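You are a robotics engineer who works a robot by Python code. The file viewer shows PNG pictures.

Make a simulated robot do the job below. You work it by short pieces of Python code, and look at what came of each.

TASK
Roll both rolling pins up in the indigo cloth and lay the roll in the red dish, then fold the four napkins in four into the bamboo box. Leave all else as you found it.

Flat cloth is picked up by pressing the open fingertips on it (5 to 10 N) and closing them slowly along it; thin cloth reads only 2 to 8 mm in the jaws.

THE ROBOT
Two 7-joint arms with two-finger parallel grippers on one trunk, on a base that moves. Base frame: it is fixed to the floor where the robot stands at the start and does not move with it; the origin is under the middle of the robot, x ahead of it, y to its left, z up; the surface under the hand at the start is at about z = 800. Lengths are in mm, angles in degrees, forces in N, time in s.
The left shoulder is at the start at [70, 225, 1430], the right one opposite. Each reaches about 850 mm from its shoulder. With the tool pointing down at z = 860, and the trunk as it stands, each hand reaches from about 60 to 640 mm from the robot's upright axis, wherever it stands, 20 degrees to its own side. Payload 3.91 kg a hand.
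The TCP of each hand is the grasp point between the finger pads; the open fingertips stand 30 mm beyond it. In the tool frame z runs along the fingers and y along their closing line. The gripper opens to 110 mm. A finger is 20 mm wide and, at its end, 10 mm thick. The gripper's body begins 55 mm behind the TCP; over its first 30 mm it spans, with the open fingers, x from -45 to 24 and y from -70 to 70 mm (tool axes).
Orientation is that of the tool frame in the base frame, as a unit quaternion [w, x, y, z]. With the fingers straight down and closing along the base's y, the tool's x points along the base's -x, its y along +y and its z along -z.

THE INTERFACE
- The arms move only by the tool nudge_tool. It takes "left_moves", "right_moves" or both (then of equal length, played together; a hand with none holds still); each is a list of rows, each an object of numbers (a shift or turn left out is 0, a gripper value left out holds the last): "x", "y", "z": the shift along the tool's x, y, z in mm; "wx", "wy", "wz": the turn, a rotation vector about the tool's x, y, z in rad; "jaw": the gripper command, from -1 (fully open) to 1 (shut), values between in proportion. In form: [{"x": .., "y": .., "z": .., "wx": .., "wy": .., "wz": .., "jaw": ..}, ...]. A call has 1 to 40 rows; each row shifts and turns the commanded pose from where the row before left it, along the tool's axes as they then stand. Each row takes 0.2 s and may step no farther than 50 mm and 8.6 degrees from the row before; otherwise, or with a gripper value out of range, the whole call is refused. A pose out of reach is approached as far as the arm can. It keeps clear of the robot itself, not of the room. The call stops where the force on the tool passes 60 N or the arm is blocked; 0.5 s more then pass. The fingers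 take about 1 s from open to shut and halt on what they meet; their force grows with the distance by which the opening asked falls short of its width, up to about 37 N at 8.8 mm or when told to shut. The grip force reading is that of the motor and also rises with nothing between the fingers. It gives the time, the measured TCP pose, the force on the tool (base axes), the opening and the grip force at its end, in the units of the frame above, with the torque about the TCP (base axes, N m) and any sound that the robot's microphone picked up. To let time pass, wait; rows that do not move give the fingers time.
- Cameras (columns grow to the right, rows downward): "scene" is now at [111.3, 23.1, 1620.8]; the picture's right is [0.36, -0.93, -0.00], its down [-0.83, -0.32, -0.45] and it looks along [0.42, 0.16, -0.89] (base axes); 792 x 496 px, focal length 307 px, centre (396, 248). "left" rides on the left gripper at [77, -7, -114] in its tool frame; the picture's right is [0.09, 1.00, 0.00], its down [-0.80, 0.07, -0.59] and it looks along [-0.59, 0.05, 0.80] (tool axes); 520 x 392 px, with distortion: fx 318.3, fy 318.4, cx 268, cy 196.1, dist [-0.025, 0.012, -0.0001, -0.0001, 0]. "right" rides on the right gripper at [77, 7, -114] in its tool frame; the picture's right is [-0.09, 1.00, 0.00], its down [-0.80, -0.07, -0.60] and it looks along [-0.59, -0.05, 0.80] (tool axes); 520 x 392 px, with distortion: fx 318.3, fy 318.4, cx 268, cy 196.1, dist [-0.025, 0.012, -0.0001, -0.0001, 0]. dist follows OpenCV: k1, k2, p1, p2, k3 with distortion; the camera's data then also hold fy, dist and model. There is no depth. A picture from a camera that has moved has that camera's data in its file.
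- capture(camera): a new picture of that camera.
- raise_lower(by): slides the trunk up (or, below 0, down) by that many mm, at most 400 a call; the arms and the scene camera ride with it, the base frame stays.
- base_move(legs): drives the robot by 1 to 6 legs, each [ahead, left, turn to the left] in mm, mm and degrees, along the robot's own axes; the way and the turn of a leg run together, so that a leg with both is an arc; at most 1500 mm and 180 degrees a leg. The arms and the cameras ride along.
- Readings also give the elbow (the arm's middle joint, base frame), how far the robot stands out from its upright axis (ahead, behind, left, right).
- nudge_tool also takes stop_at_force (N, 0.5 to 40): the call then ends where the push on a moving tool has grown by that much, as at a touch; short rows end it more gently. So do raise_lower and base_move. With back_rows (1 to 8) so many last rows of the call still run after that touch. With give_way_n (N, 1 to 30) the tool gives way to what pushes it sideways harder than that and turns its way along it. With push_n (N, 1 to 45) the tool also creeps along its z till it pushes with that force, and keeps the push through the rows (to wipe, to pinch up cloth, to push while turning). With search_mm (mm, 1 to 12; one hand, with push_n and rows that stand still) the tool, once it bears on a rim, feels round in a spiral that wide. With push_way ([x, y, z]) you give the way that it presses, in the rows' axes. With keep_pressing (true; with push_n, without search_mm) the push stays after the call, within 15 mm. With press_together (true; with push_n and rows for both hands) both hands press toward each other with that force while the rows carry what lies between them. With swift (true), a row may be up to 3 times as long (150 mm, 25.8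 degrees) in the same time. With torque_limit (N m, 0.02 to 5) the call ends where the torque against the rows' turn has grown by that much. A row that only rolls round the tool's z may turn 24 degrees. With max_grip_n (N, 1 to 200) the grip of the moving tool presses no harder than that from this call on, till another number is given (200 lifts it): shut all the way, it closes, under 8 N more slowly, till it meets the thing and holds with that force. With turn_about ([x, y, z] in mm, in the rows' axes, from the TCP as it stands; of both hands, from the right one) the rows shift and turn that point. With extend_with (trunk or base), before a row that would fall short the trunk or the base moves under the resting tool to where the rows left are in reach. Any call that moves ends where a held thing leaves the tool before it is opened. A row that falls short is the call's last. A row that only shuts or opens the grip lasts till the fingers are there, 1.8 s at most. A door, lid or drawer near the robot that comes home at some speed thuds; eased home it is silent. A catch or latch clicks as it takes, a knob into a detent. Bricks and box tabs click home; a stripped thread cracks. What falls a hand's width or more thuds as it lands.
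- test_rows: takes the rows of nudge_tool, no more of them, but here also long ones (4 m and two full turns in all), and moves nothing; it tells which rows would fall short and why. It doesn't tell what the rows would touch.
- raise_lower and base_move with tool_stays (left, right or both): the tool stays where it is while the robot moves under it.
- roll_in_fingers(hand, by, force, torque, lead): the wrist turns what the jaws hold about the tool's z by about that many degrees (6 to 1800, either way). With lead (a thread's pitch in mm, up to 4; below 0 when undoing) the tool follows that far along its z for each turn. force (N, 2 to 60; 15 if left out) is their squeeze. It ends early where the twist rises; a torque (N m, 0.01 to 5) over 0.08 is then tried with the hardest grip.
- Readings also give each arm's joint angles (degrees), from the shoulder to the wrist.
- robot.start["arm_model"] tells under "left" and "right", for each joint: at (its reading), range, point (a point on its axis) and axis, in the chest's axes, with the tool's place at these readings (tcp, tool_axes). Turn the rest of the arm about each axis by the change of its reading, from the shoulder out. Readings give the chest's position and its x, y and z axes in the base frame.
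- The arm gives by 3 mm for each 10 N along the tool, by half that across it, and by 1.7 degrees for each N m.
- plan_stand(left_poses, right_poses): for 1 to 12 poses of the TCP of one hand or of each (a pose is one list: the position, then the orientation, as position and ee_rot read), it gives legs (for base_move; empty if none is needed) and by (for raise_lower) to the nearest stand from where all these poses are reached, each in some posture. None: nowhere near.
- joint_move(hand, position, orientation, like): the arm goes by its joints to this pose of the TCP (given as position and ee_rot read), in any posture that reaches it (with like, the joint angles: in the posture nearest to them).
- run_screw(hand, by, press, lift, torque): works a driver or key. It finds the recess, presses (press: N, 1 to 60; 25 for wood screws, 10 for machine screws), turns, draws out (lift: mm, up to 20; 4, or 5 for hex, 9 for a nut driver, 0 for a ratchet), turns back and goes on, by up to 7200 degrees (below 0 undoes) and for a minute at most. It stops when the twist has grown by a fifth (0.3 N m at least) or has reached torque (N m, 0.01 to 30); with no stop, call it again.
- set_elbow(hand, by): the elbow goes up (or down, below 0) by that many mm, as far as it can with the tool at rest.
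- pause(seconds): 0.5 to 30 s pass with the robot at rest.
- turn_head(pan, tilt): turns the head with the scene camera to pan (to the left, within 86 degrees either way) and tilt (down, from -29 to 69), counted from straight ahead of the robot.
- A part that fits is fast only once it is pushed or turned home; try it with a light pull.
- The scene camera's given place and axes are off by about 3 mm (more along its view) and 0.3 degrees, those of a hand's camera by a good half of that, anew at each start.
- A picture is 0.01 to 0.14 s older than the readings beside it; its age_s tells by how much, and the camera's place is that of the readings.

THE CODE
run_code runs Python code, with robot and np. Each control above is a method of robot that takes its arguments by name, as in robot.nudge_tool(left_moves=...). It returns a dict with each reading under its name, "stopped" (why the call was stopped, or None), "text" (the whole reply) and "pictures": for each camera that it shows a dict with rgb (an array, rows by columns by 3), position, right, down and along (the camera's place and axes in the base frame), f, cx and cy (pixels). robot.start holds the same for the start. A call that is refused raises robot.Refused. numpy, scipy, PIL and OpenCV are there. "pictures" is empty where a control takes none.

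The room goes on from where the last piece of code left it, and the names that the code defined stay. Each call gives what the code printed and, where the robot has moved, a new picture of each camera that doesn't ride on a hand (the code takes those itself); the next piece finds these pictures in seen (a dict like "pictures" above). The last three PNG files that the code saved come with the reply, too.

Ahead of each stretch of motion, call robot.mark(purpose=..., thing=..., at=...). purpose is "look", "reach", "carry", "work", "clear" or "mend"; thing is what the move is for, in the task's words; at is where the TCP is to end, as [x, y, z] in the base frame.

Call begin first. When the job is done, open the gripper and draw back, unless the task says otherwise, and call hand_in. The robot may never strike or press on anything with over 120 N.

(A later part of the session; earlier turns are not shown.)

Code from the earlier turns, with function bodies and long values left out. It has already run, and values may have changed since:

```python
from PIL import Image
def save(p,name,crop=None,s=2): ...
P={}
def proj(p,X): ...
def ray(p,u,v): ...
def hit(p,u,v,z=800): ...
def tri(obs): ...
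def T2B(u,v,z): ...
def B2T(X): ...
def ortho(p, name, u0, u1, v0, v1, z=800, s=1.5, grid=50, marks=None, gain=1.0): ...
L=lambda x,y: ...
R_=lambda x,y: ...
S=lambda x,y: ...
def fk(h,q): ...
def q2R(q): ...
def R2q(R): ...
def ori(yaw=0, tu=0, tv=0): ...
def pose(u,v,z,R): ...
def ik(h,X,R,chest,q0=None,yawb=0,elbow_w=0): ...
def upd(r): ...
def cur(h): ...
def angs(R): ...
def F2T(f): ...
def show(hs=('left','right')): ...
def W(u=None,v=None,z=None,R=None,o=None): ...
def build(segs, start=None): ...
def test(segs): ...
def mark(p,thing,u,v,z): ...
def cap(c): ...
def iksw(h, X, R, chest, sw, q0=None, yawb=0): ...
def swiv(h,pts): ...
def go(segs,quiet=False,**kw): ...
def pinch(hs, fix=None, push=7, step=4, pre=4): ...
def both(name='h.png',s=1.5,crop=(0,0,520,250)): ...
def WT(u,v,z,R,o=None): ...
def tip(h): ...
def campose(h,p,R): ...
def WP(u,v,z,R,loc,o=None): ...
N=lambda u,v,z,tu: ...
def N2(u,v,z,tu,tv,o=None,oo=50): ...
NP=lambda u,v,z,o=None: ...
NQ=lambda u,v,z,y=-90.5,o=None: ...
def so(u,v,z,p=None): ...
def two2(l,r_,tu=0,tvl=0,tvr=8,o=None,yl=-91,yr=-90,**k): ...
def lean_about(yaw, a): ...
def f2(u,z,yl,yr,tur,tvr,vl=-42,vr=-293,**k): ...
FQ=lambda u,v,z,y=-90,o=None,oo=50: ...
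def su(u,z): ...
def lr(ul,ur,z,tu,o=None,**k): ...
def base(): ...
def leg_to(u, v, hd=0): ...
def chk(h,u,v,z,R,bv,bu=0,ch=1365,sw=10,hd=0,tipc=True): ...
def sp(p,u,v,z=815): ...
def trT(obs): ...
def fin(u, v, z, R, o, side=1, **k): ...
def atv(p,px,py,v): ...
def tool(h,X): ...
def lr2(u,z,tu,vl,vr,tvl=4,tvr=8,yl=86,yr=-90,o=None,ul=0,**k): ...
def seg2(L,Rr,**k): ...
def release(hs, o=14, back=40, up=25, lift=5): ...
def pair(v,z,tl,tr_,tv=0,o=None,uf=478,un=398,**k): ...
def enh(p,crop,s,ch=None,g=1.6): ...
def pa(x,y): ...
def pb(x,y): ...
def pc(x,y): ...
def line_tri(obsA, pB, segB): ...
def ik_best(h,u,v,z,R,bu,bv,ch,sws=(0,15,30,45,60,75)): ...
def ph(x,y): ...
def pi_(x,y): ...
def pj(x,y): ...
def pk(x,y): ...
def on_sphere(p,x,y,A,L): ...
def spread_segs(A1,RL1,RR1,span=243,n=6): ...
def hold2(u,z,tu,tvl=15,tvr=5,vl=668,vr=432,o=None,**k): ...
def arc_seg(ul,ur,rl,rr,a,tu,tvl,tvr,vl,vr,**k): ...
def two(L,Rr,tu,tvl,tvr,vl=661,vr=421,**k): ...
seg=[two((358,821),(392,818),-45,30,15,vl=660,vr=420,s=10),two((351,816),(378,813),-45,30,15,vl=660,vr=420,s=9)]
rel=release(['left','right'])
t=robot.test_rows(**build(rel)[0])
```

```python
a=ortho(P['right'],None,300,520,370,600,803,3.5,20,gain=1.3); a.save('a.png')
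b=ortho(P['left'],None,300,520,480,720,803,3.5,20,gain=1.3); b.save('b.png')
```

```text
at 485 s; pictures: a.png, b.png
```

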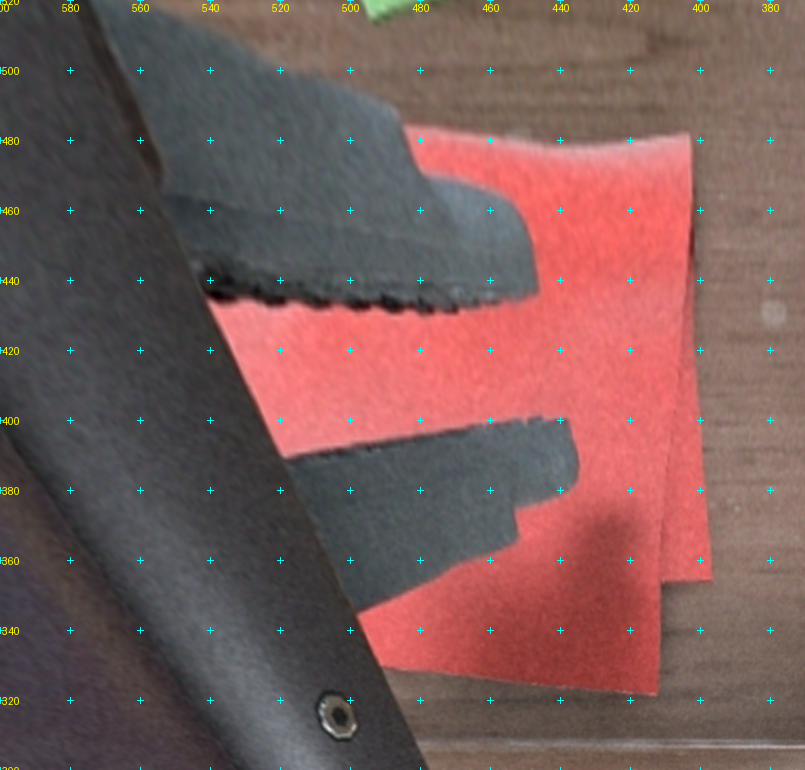

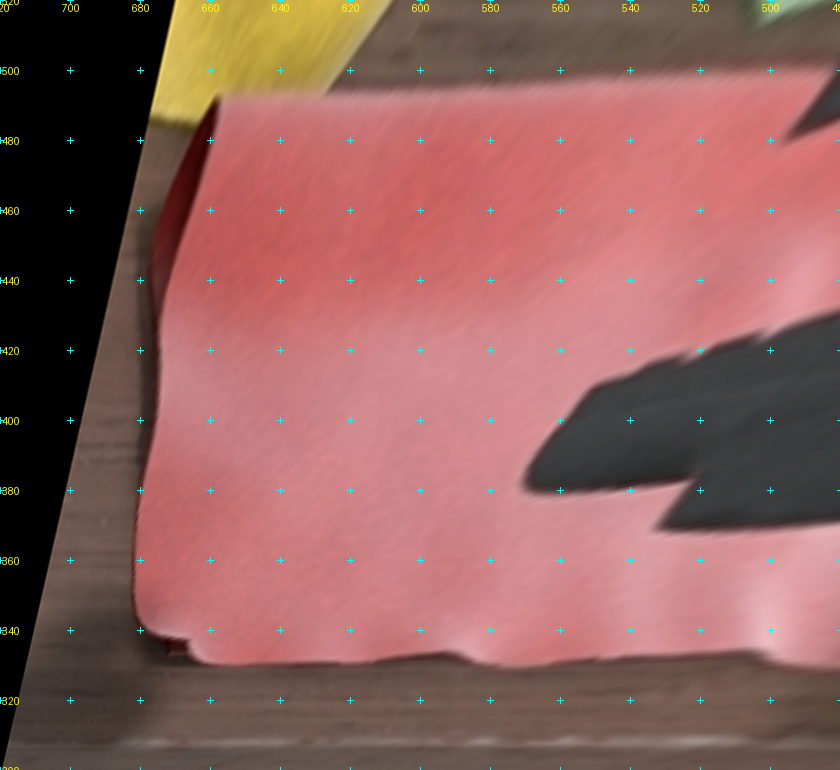

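```python
def pr(v,z,tf,tn,tv=0,o=None,uf=462,un=377,dvl=0,dvr=0,**k):
    # far hand = right, near hand = left
    return dict(right=WT(uf,v+dvr,z,ori(0,tf,tv),o),left=WT(un,v+dvl,z+1,ori(0,tn,tv),o),**k)
seg=[dict(left=WT(352,640,890,ori(-45,-34,18),40),right=WT(415,465,895,ori(45,-20,5),40),s=35),pr(540,875,4,-24,0,60,dvl=25,dvr=-15,s=35),pr(540,830,4,-24,0,60,s=25),pr(540,807,4,-24,0,60,s=10)]
t=robot.test_rows(**build(seg)[0]); print(len(build(seg)[0]['left_moves']),t['text'][:900])
for bu in (-42,-20,-5):
    ik_best('right',462,540,803,ori(0,4,0),bu,554,1439)
    ik_best('left',377,540,803,ori(0,-24,0),bu,554,1439)
print(base())
```

```text
20 every row is in reach
r (462, -14, 803) [-0.  4. -0.] ['sw0:[ 32 -14 -20  28  -2 -67  26]', 'sw15:[ 35 -12 -25  26 -16 -65  41]', 'sw30:[ 38 -11 -29  21 -25 -61  51]', 'sw45:[ 41 -11 -32  17 -29 -58  56]', 'sw60:[ 43 -12 -35  14 -32 -55  59]', 'sw75:[ 44 -12 -36  12 -33 -54  61]']
l (377, -14, 803) [  0. -24.  -0.] ['sw0:[  1  -1 -49  69  28 -51  24]', 'sw15:[  8   6 -59  70  19 -55  42]', 'sw30:[ 15  11 -69  71   8 -58  63]', 'sw45:[ 25  13 -80  71  -6 -58  85]', 'sw60:[ 34  13 -91  70 -18 -56 105]', 'sw75:[  43   11 -102   69  -27  -51  124]']
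r (462, -14, 803) [-0.  4. -0.] ['sw0:[ 25 -12 -22  39  -3 -70  28]', 'sw15:[ 29  -8 -28  36 -22 -68  48]', 'sw30:[ 33  -7 -34  31 -34 -63  63]', 'sw45:[ 38  -7 -41  27 -42 -57  73]', 'sw60:[ 41  -8 -47  22 -46 -51  80]', 'sw75:[ 44  -9 -52  19 -49 -46  84]']
l (377, -14, 803) [  0. -24.  -0.] ['sw0:[ -1   1 -52  72  30 -51  25]', 'sw15:[  6   8 -62  73  22 -56  43]', 'sw30:[ 14  13 -72  74  10 -59  64]', 'sw45:[ 24  15 -83  74  -4 -59  86]', 'sw60:[ 34  14 -94  74 -17 -57 108]', 'sw75:[  43   11 -105   72  -27  -53  127]']
r (462, -14, 803) [-0.  4. -0.] ['sw0:[ 21 -10 -24  45  -4 -72  29]', 'sw15:[ 25  -7 -29  42 -25 -69  52]', 'sw30:[ 31  -5 -36  37 -39 -63  69]', 'sw45:[ 36  -4 -44  32 -47 -56  80]', 'sw60:[ 40  -5 -53  28 -52 -48  89]', 'sw75:[ 44  -6 -62  25 -55 -41  96]']
l (377, -14, 803) [  0. -24.  -0.] ['sw0:[ -2   3 -54  74  32 -51  25]', 'sw15:[  5   9 -64  75  24 -56  44]', 'sw30:[ 14  14 -74  76  12 -60  65]', 'sw45:[ 24  16 -85  76  -3 -60  88]', 'sw60:[ 34  15 -96  76 -17 -59 110]', 'sw75:[  43   12 -107   74  -27  -55  130]']
(np.float64(-42.294812177677706), np.float64(554.5543065046515), np.float64(-0.20000000000000284))
at 485 s; pictures: scene
```

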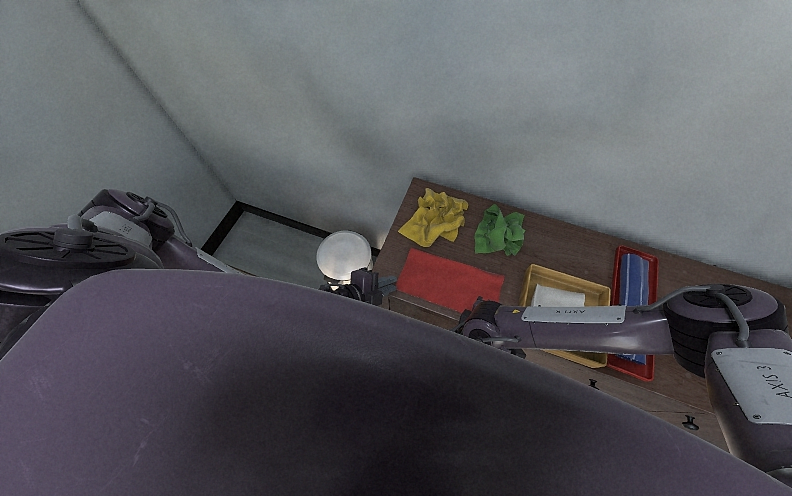

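```python
mark('reach','red napkin, middle line',415,540,835)
r=upd(robot.base_move(legs=[leg_to(-7,552,0)])); print(r['stopped'],base())
seg=[dict(left=WT(365,640,880,ori(-45,-34,18),40),right=WT(428,465,885,ori(45,-20,5),40),s=35),pr(540,862,4,-24,0,60,dvl=20,dvr=-12,s=35),pr(540,828,4,-24,0,60,s=20)]
t=robot.test_rows(**build(seg+[pr(540,803,4,-24,0,60,s=10)])[0]); print(len(build(seg)[0]['left_moves']),t['text'][:900])
if 'short' not in t['text']:
    go(seg); print(tip('left'),tip('right'))
    both('a.png',1.3,(0,0,520,300))
    a=ortho(P['left'],None,300,520,380,700,804,3,20); b=ortho(P['right'],None,300,520,380,700,804,3,20)
    im=Image.new('RGB',(a.width,a.height+b.height));im.paste(b,(0,0));im.paste(a,(0,b.height));im.save('b.png')
```

```text
None (np.float64(-7.317851674039887), np.float64(546.0271596238384), np.float64(-1.7763568394002505e-15))
16 every row is in reach
L [363.1 540.2 857.2] ang [ -0.  -24.3   0.2] open 60.1 grip 0.0 F [ 1.1 -0.8  0.7] elb [ 150.8  849.8 1162. ] q [ 17  18 -78  84   8 -64  71]
R [463.3 540.2 858.1] ang [-0.2  3.8  0.1] open 59.7 grip 0.1 F [ 0.9 -0.  -1.6] elb [ 269.7  349.6 1223. ] q [ 42  -1 -59  37 -61 -47 103]
t 491.2 stopped None chest [  -3.7  550.2 1438.7]
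[375.5 540.1 829.9] [461.4 540.1 828.2]
at 491 s; pictures: scene, a.png, b.png
```

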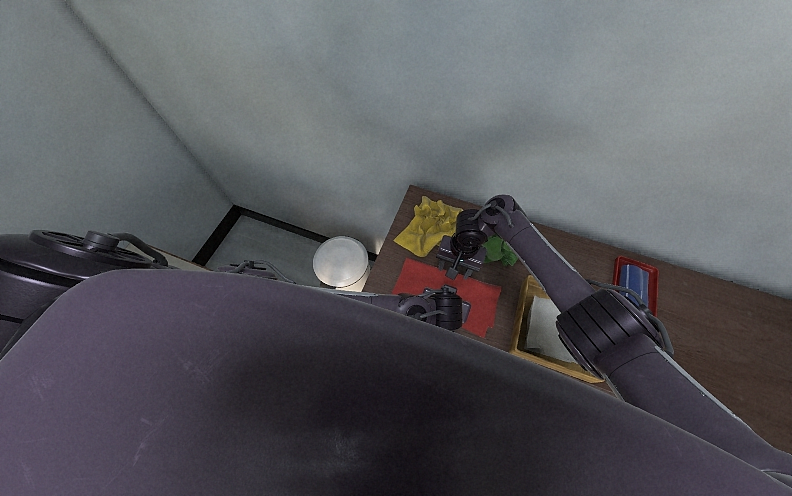

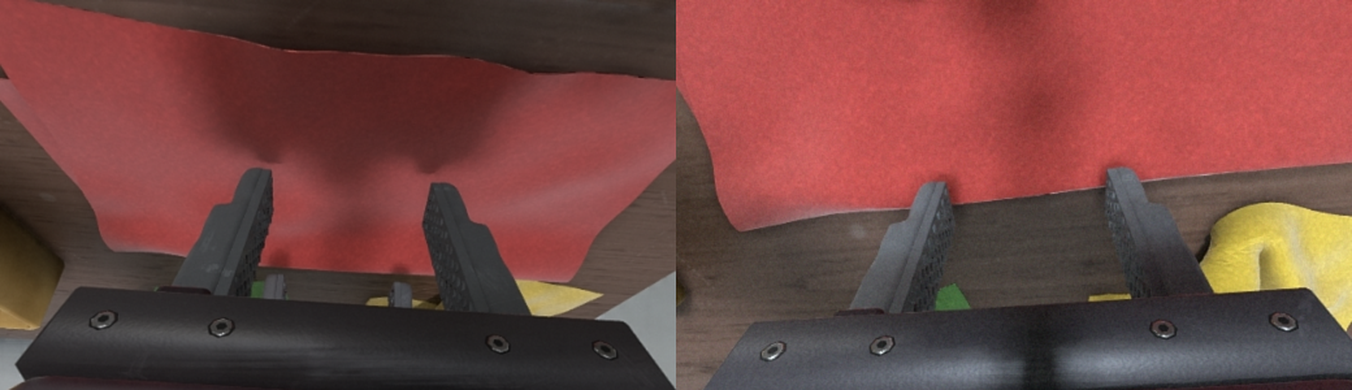

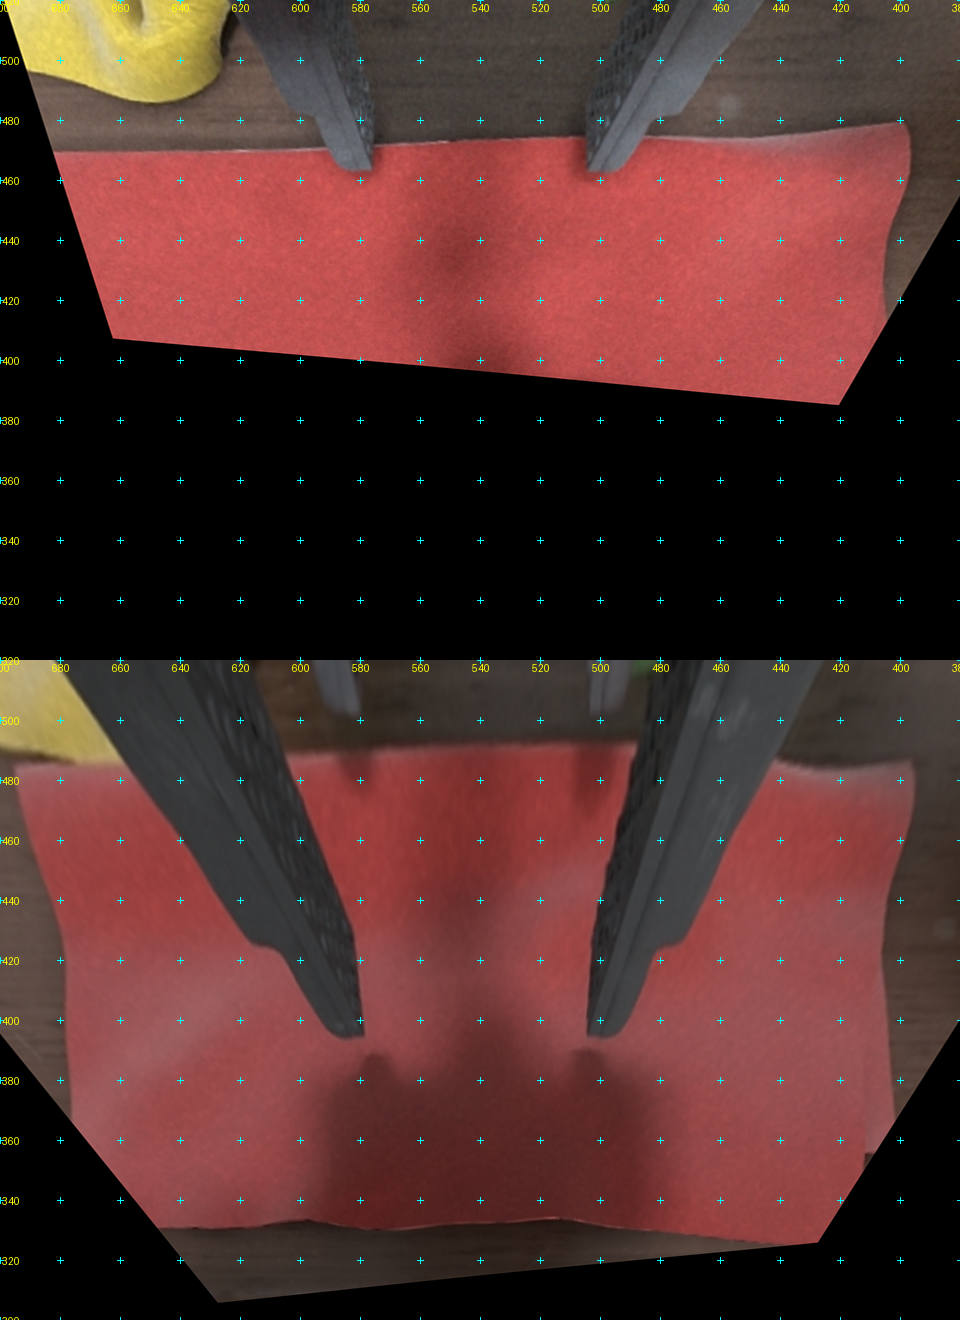

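```python
go([dict(right=WT(457,540,806,ori(0,4,0),60),left=WT(372,540,809,ori(0,-24,0),60),s=11)],quiet=True)
pinch(['left','right'],push=8,step=4,pre=3); print(tip('left'),tip('right'))
both('a.png',1.3,(0,0,520,300))
a=ortho(P['left'],None,300,520,380,700,804,3,20); b=ortho(P['right'],None,380,520,380,700,804,3,20)
im=Image.new('RGB',(a.width,a.height+b.height));im.paste(b,(0,0));im.paste(a,(0,b.height));im.save('b.png')
```

```text
[]
L [363.9 538.  832.9] ang [ -0.  -24.2   0. ] open 5.6 grip 4.7 F [ 0.3 -2.  11.5] elb [ 149.5  835.8 1158. ] q [ 17  15 -78  78   9 -60  71]
R [459.7 541.5 831.7] ang [ 0.2  3.8 -0.4] open 1.7 grip 37.3 F [0.7 1.  5.3] elb [ 267.2  365.3 1223. ] q [ 42  -4 -60  29 -54 -44  95]
t 509.5 stopped None chest [  -5.5  550.  1438.7]
[376.2 538.  805.5] [457.7 541.7 801.8]
at 510 s; pictures: scene, a.png, b.png
```

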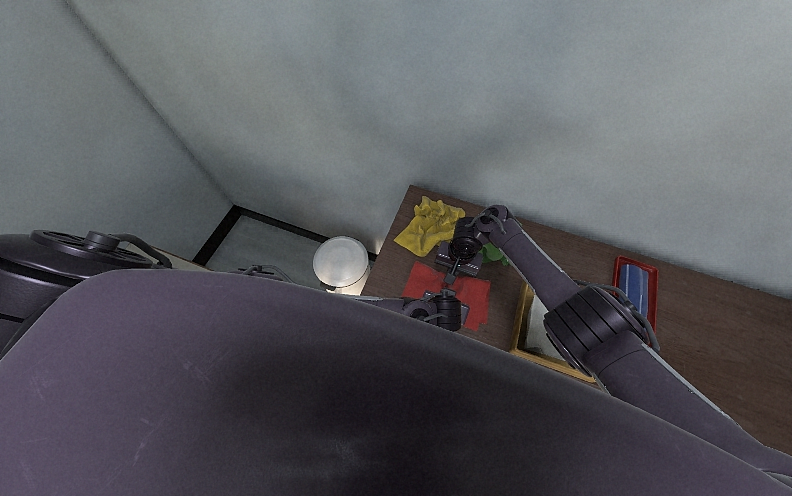

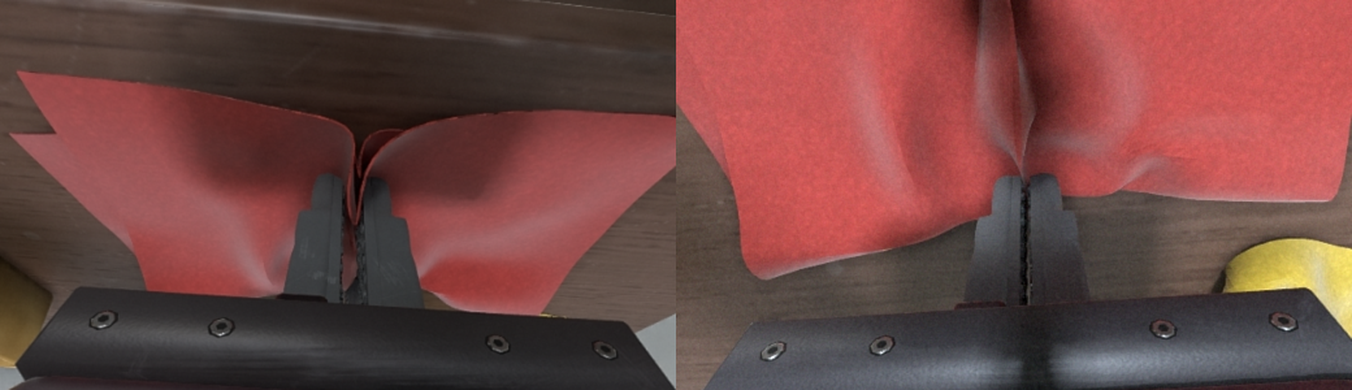

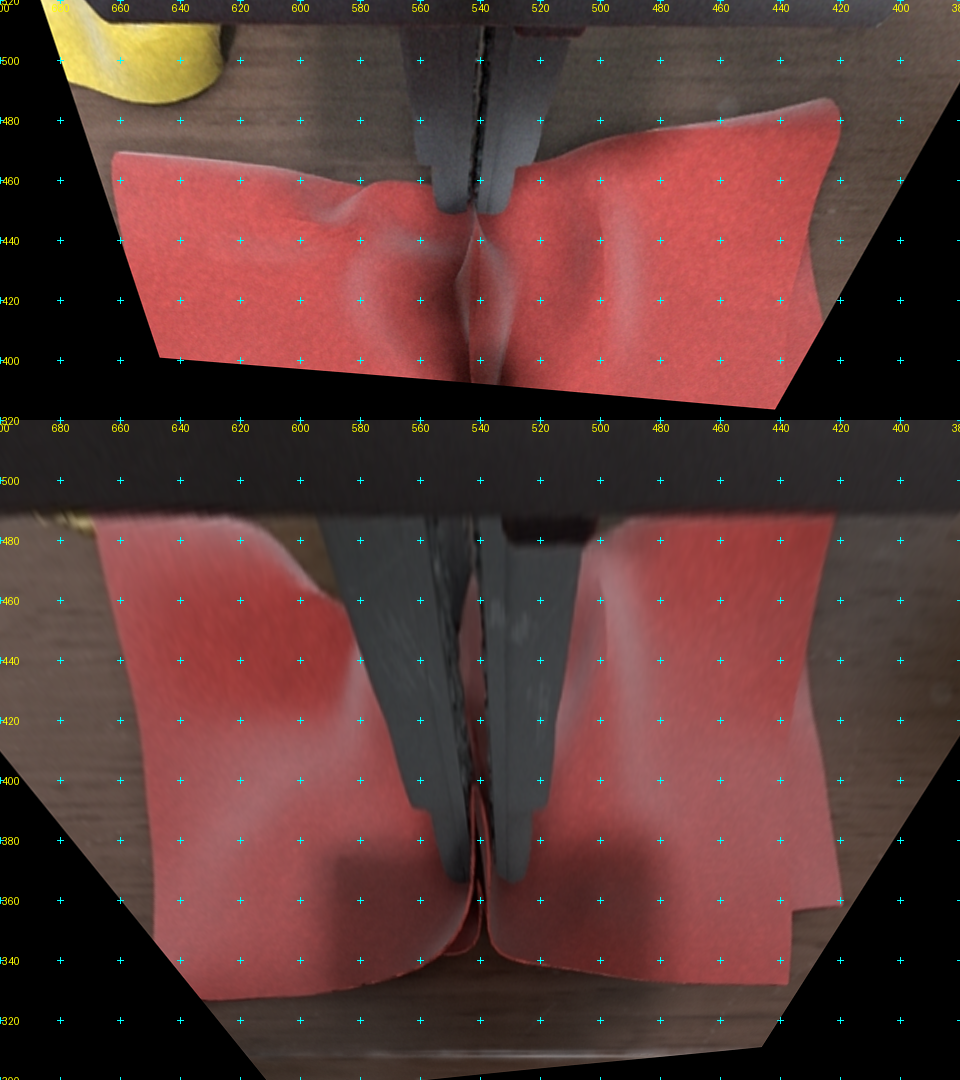

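```python
mark('carry','red napkin',415,540,990)
go([dict(right=WT(457,541,836,ori(0,4,0)),left=WT(374,539,838,ori(0,-24,0)),s=11)])
both('a.png',1.3,(0,0,520,300))
enh(P['right'],(170,20,370,220),5,g=1.3).save('b.png')
```

```text
L [362.2 541.4 861.1] ang [ -0.  -23.5  -0. ] open 2.6 grip 37.2 F [ 1.  -0.5 -1.3] elb [ 145.9  850.6 1160. ] q [ 16  18 -76  85   8 -65  70]
R [459.  538.9 862.9] ang [0.2 4.3 0.3] open 1.7 grip 36.5 F [-1.8 -0.2 -1.5] elb [ 266.9  345.  1220. ] q [ 41  -1 -57  39 -63 -49 103]
t 510.8 stopped None chest [  -3.6  550.1 1438.7]
at 511 s; pictures: scene, a.png, b.png
```

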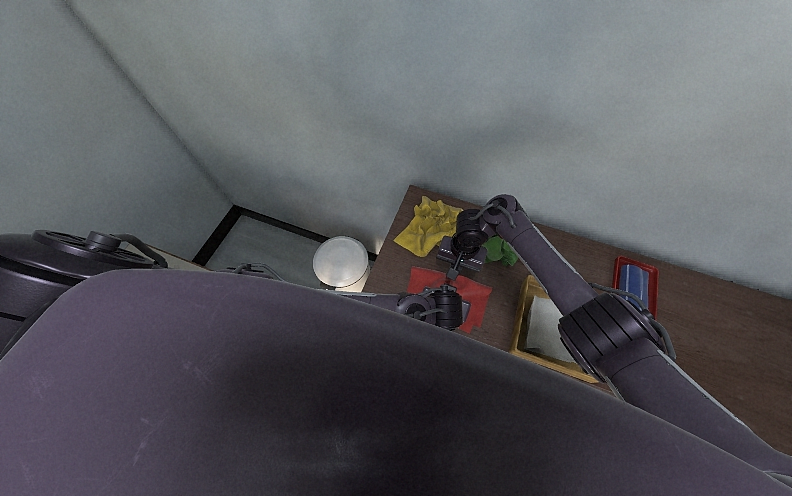

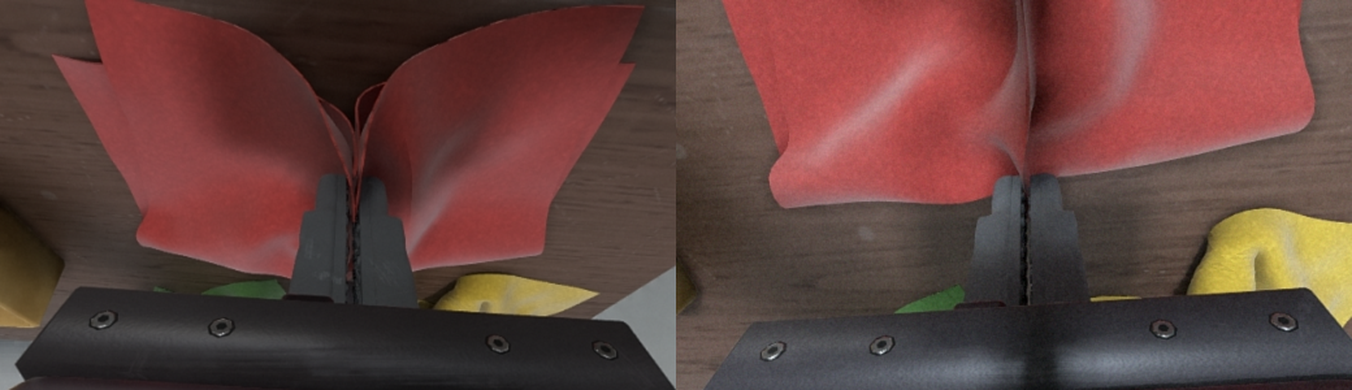

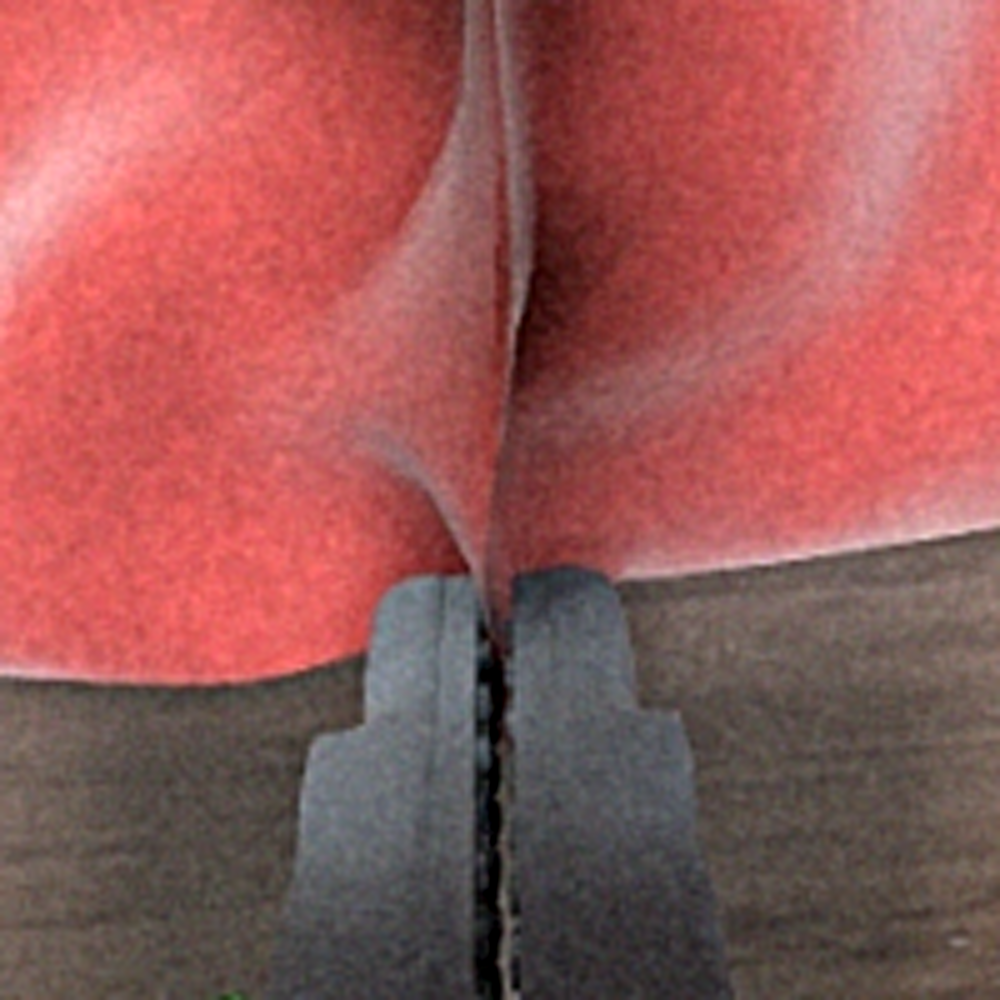

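```python
k=dict(uf=460,un=377)
seg=[pr(538,900,1,-27,0,s=22,**k),pr(525,966,-3,-30,0,s=25,**k)]
t=robot.test_rows(**build(seg)[0]); print(t['text'][:500])
if 'short' not in t['text']:
    go(seg)
    both('a.png',1.3,(0,0,520,300))
    enh(P['left'],(110,0,430,230),4,g=1.6).save('b.png')
```

```text
every row is in reach
L [361.5 524.9 992.9] ang [ -0.3 -29.9   0.1] open 2.6 grip 36.4 F [ 4.4 -0.9  0.9] elb [ 187.3  874.1 1185. ] q [ 26  23 -84 107  15 -83  69]
R [457.6 525.6 996.4] ang [-0.1 -2.9  0.1] open 1.7 grip 36.5 F [-0.4 -0.5 -0.4] elb [ 309.3  270.1 1278. ] q [ 56  14 -75  75 -84 -36 144]
t 512.8 stopped None chest [  -3.5  550.  1439.1]
at 513 s; pictures: scene, a.png, b.png
```

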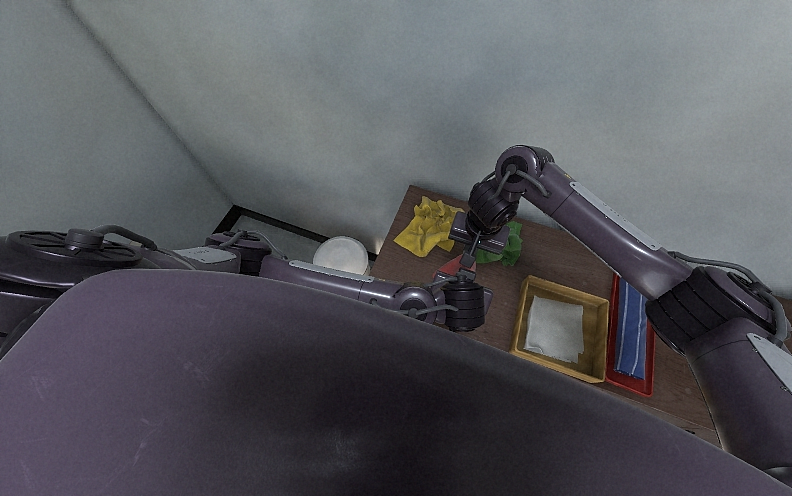

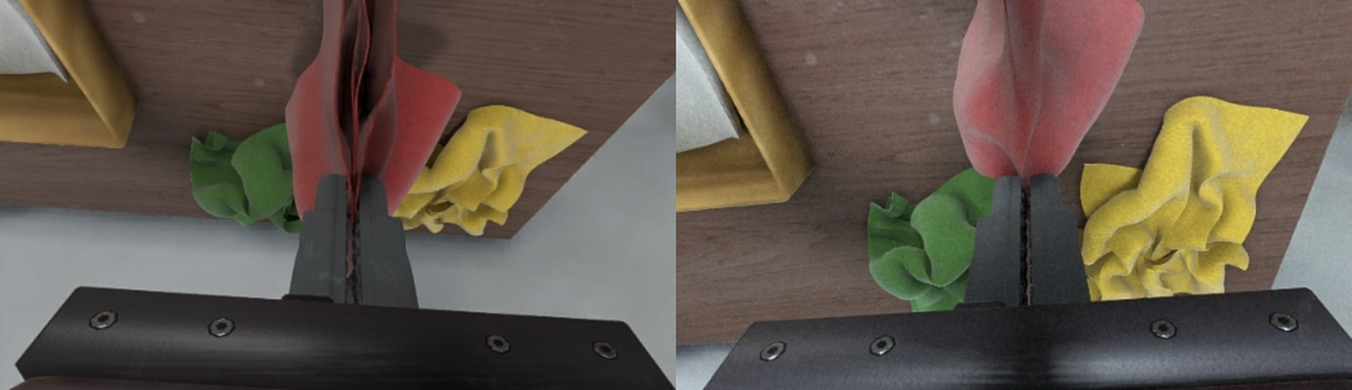

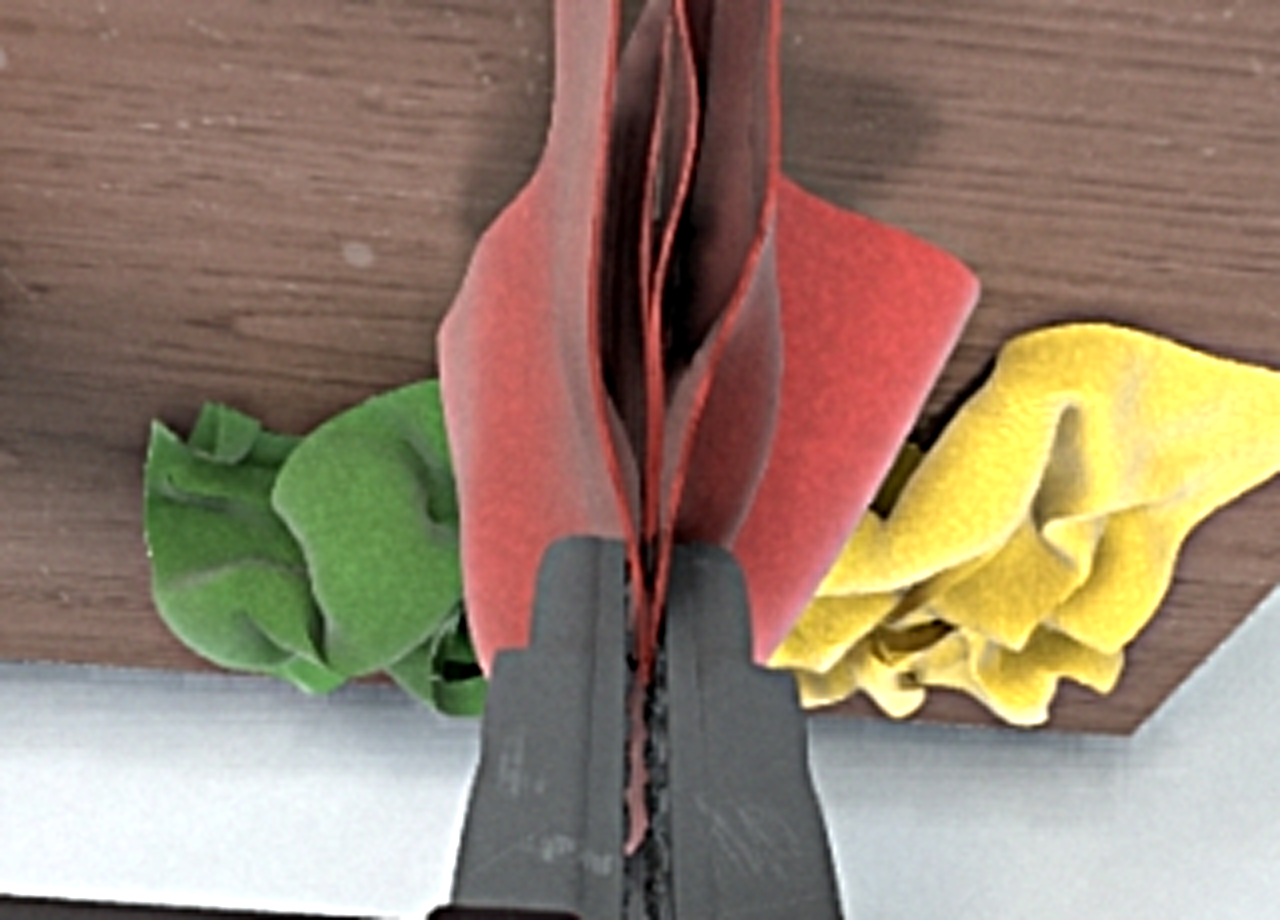

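```python
def layin(dv=0,dz=3,uf=477,un=396,lead=10):
    k=dict(uf=uf,un=un)
    pts=[(366,940,-3,-30,0,0,16),(330,917,-2,-29,0,0,15),(290,902,0,-27,-2,.3,15),(250,886,0,-27,-5,.6,15),(228,863,0,-27,-7,.8,12),(212,838,0,-27,-9,1,11),(205,824,0,-27,-10,1,9)]
    return [pr(v+dv,z+dz,tf,tn,tv,dvr=-lead*a,s=s,**k) for v,z,tf,tn,tv,a,s in pts]
for shift in (150,190,230):
    seg=[pr(525,962,-3,-30,0,uf=477,un=396)]+layin(dv=shift)
    seg+=[pr(181+shift,865,0,-27,-8,uf=477,un=396)]
    t=robot.test_rows(**build(seg)[0]); print(shift,len(build(seg)[0]['left_moves']),t['text'][:700])
print(base())
```

```text
150 24 left hand would fall short: row 14, 15, 16, 17, 18, 19, 20, 21, 22 (row 14: the arm would meet the robot's body; short by 4.0 mm and 0.0 degrees; no clear posture reaches the last pose from here; it does with the base 0.0 mm ahead and -100.0 to the left; it does with the tool turned by [-26.0, -4.0, -14.0] degrees about the base axes; with extend_with the robot looks for a place from which the rows are in reach)
190 25 left hand would fall short: row 19, 20, 21, 22, 23 (row 19: the arm would meet the robot's body; short by 10.0 mm and 1.0 degrees; no clear posture reaches the last pose from here; it does with the base 0.0 mm ahead and -100.0 to the left; it does with the tool turned by [-13.0, -2.0, -7.0] degrees about the base axes; with extend_with the robot looks for a place from which the rows are in reach)
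230 27 left hand would fall short: row 24 (row 24: the arm would meet the robot's body; short by 7.0 mm and 0.0 degrees; the last pose is in reach with the trunk moved by -50.0 mm; with extend_with the robot looks for a place from which the rows are in reach)
(np.float64(-7.432841486424741), np.float64(545.9448350039019), np.float64(-1.7763568394002505e-15))
at 513 s; pictures: scene
```

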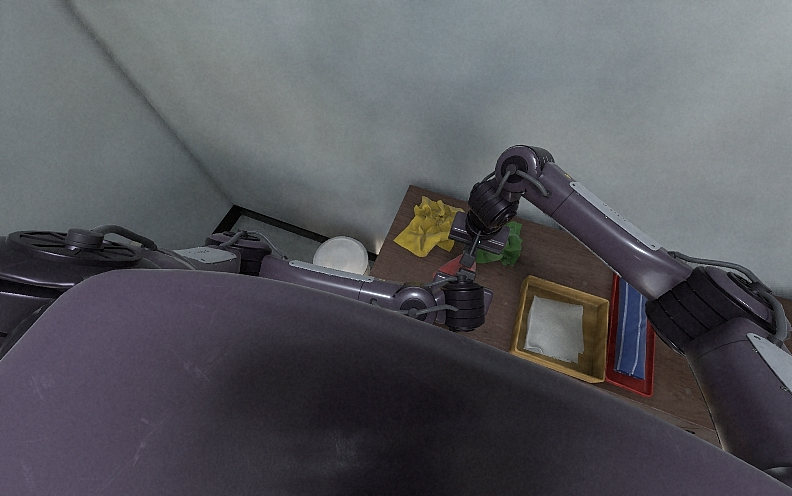

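```python
seg=[pr(562,938,-3,-30,0,uf=476,un=396,s=14)]
t=robot.test_rows(**build(seg+layin(dv=256)[2:]+[pr(181+256,865,0,-27,-8,uf=477,un=396)])[0]); print(t['text'][:500])
if 'short' not in t['text']:
    mark('carry','red napkin',430,200,855)
    go(seg,quiet=True)
    r=upd(robot.base_move(legs=[leg_to(-7,290,0)])); print(r['stopped'],base()); show(); print(tip('left'),tip('right'))
    both('a.png',1.3,(0,0,520,300))
    ortho(cap('scene'),'b.png',290,600,80,450,808,3,50,gain=1.5)
```

```text
every row is in reach
None (np.float64(-6.467660864774576), np.float64(293.39601115717005), np.float64(0.3999999999999986))
L [381.9 307.2 965.1] ang [  0.3 -30.2  -0.4] open 2.6 grip 37.1 F [ 2.2 -0.5  0.9] elb [ 168.1  642.2 1185. ] q [ 22  28 -79 105  14 -76  67]
R [476.1 307.7 967.6] ang [ 0.2 -3.   0.1] open 1.7 grip 37.0 F [-0.2 -0.1  0.6] elb [ 321.    59.4 1283. ] q [ 58   6 -81  62 -76 -32 140]
t 518.0 stopped None chest [  -1.8  293.9 1438.4]
[397.  307.5 939.2] [477.7 307.6 937.6]
at 518 s; pictures: scene, a.png, b.png
```

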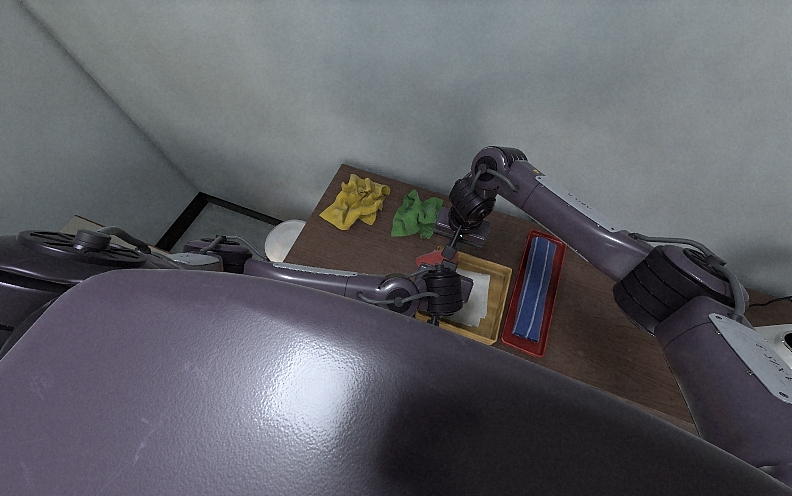

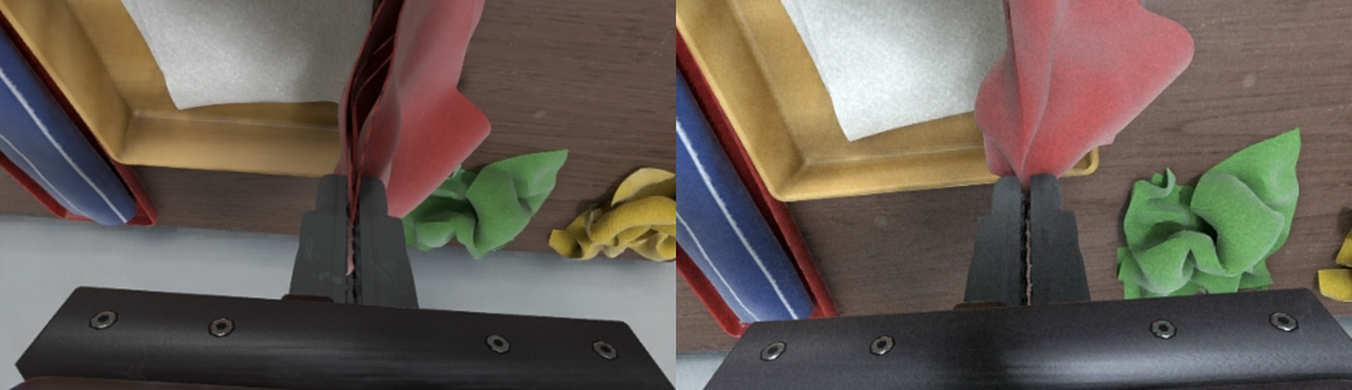

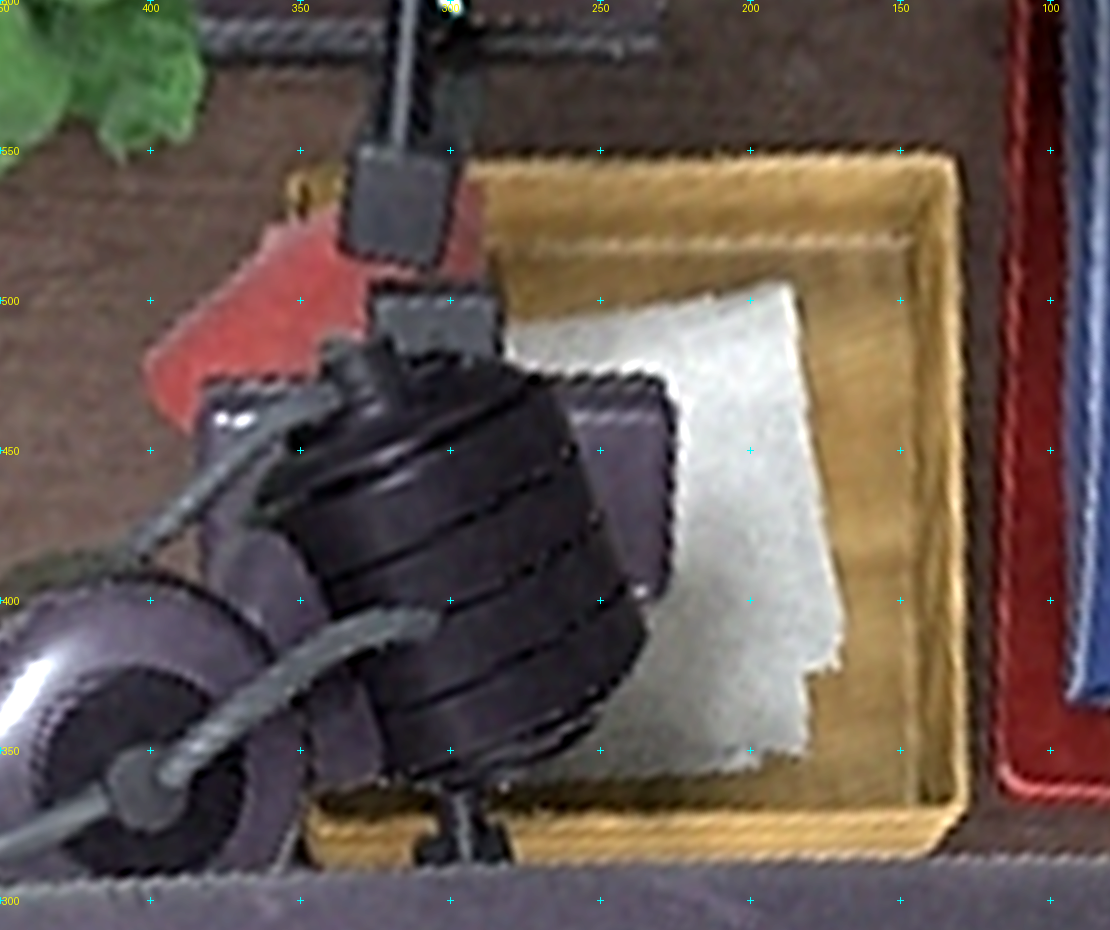

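```python
L=layin(uf=478,un=397)
seg=L[2:4]
go(seg); print(tip('left'),tip('right'))
both('a.png',1.3,(0,0,520,300))
a=ortho(P['left'],None,300,540,120,420,843,3,20); b=ortho(P['right'],None,380,540,120,420,843,3,20)
im=Image.new('RGB',(a.width,a.height+b.height));im.paste(b,(0,0));im.paste(a,(0,b.height));im.save('b.png')
```

```text
L [383.5 248.1 916.2] ang [  0.  -27.2  -5.4] open 2.6 grip 36.8 F [ 1.5 -1.  -0.4] elb [ 181.5  563.9 1167. ] q [ 23  12 -82  86  14 -78  67]
R [477.8 241.4 919.2] ang [ 0.   0.1 -4.9] open 1.7 grip 37.0 F [-0.6  0.1 -1.4] elb [ 301.5    2.8 1266. ] q [ 53  17 -80  63 -67 -26 127]
t 520.3 stopped None chest [  -1.8  293.9 1438.4]
[397.1 250.6 889.6] [477.8 244.  889.3]
at 521 s; pictures: scene, a.png, b.png
```

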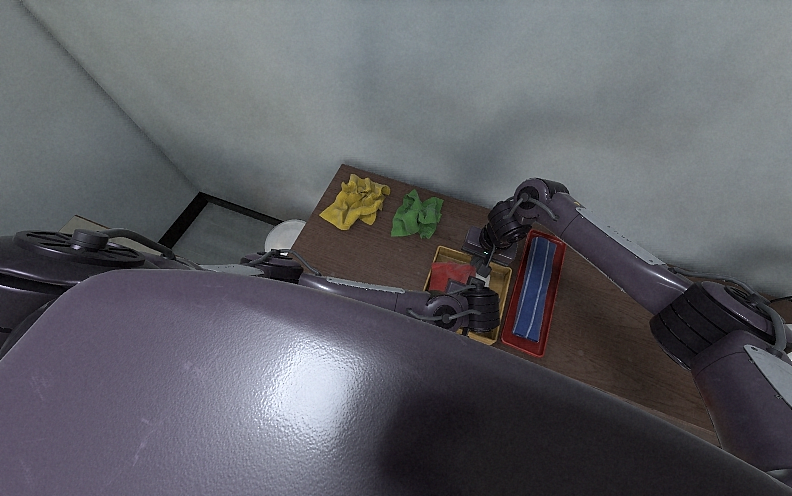

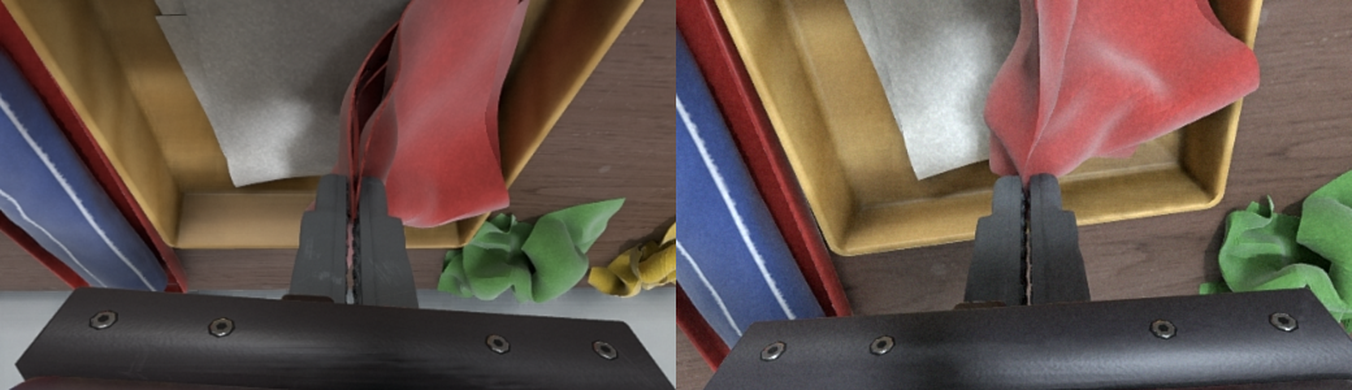

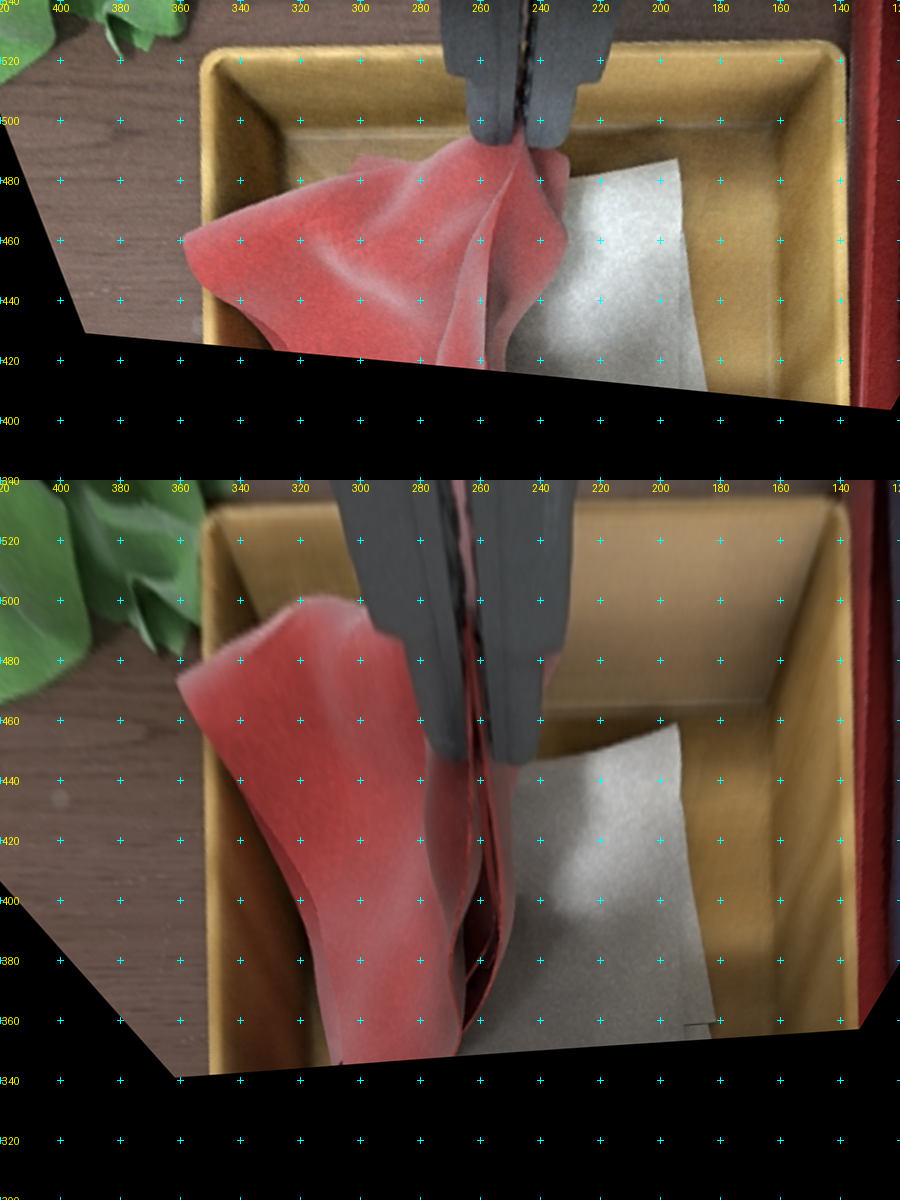

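```python
L=layin(uf=479,un=398,lead=14,dv=-3)
go(L[4:]); print(tip('left'),tip('right'))
both('a.png',1.3,(0,0,520,300))
a=ortho(P['left'],None,300,540,120,380,814,3.4,20); b=ortho(P['right'],None,380,540,120,380,814,3.4,20)
im=Image.new('RGB',(a.width,a.height+b.height));im.paste(b,(0,0));im.paste(a,(0,b.height));im.save('b.png')
```

```text
L [384.6 196.3 855. ] ang [ -0.  -27.3 -10.7] open 2.6 grip 36.8 F [ 2.5 -0.8  2.2] elb [ 184.1  475.3 1168. ] q [ 24  -5 -86  59  15 -72  70]
R [478.5 182.1 856.3] ang [  0.2  -0.  -10.2] open 1.7 grip 36.8 F [-0.5  1.3 -0.4] elb [ 277.5  -25.7 1250. ] q [ 48  23 -81  57 -55 -18 112]
t 522.7 stopped None chest [  -2.1  292.6 1438.5]
[398.2 201.3 828.7] [478.5 187.4 826.8]
at 523 s; pictures: scene, a.png, b.png
```

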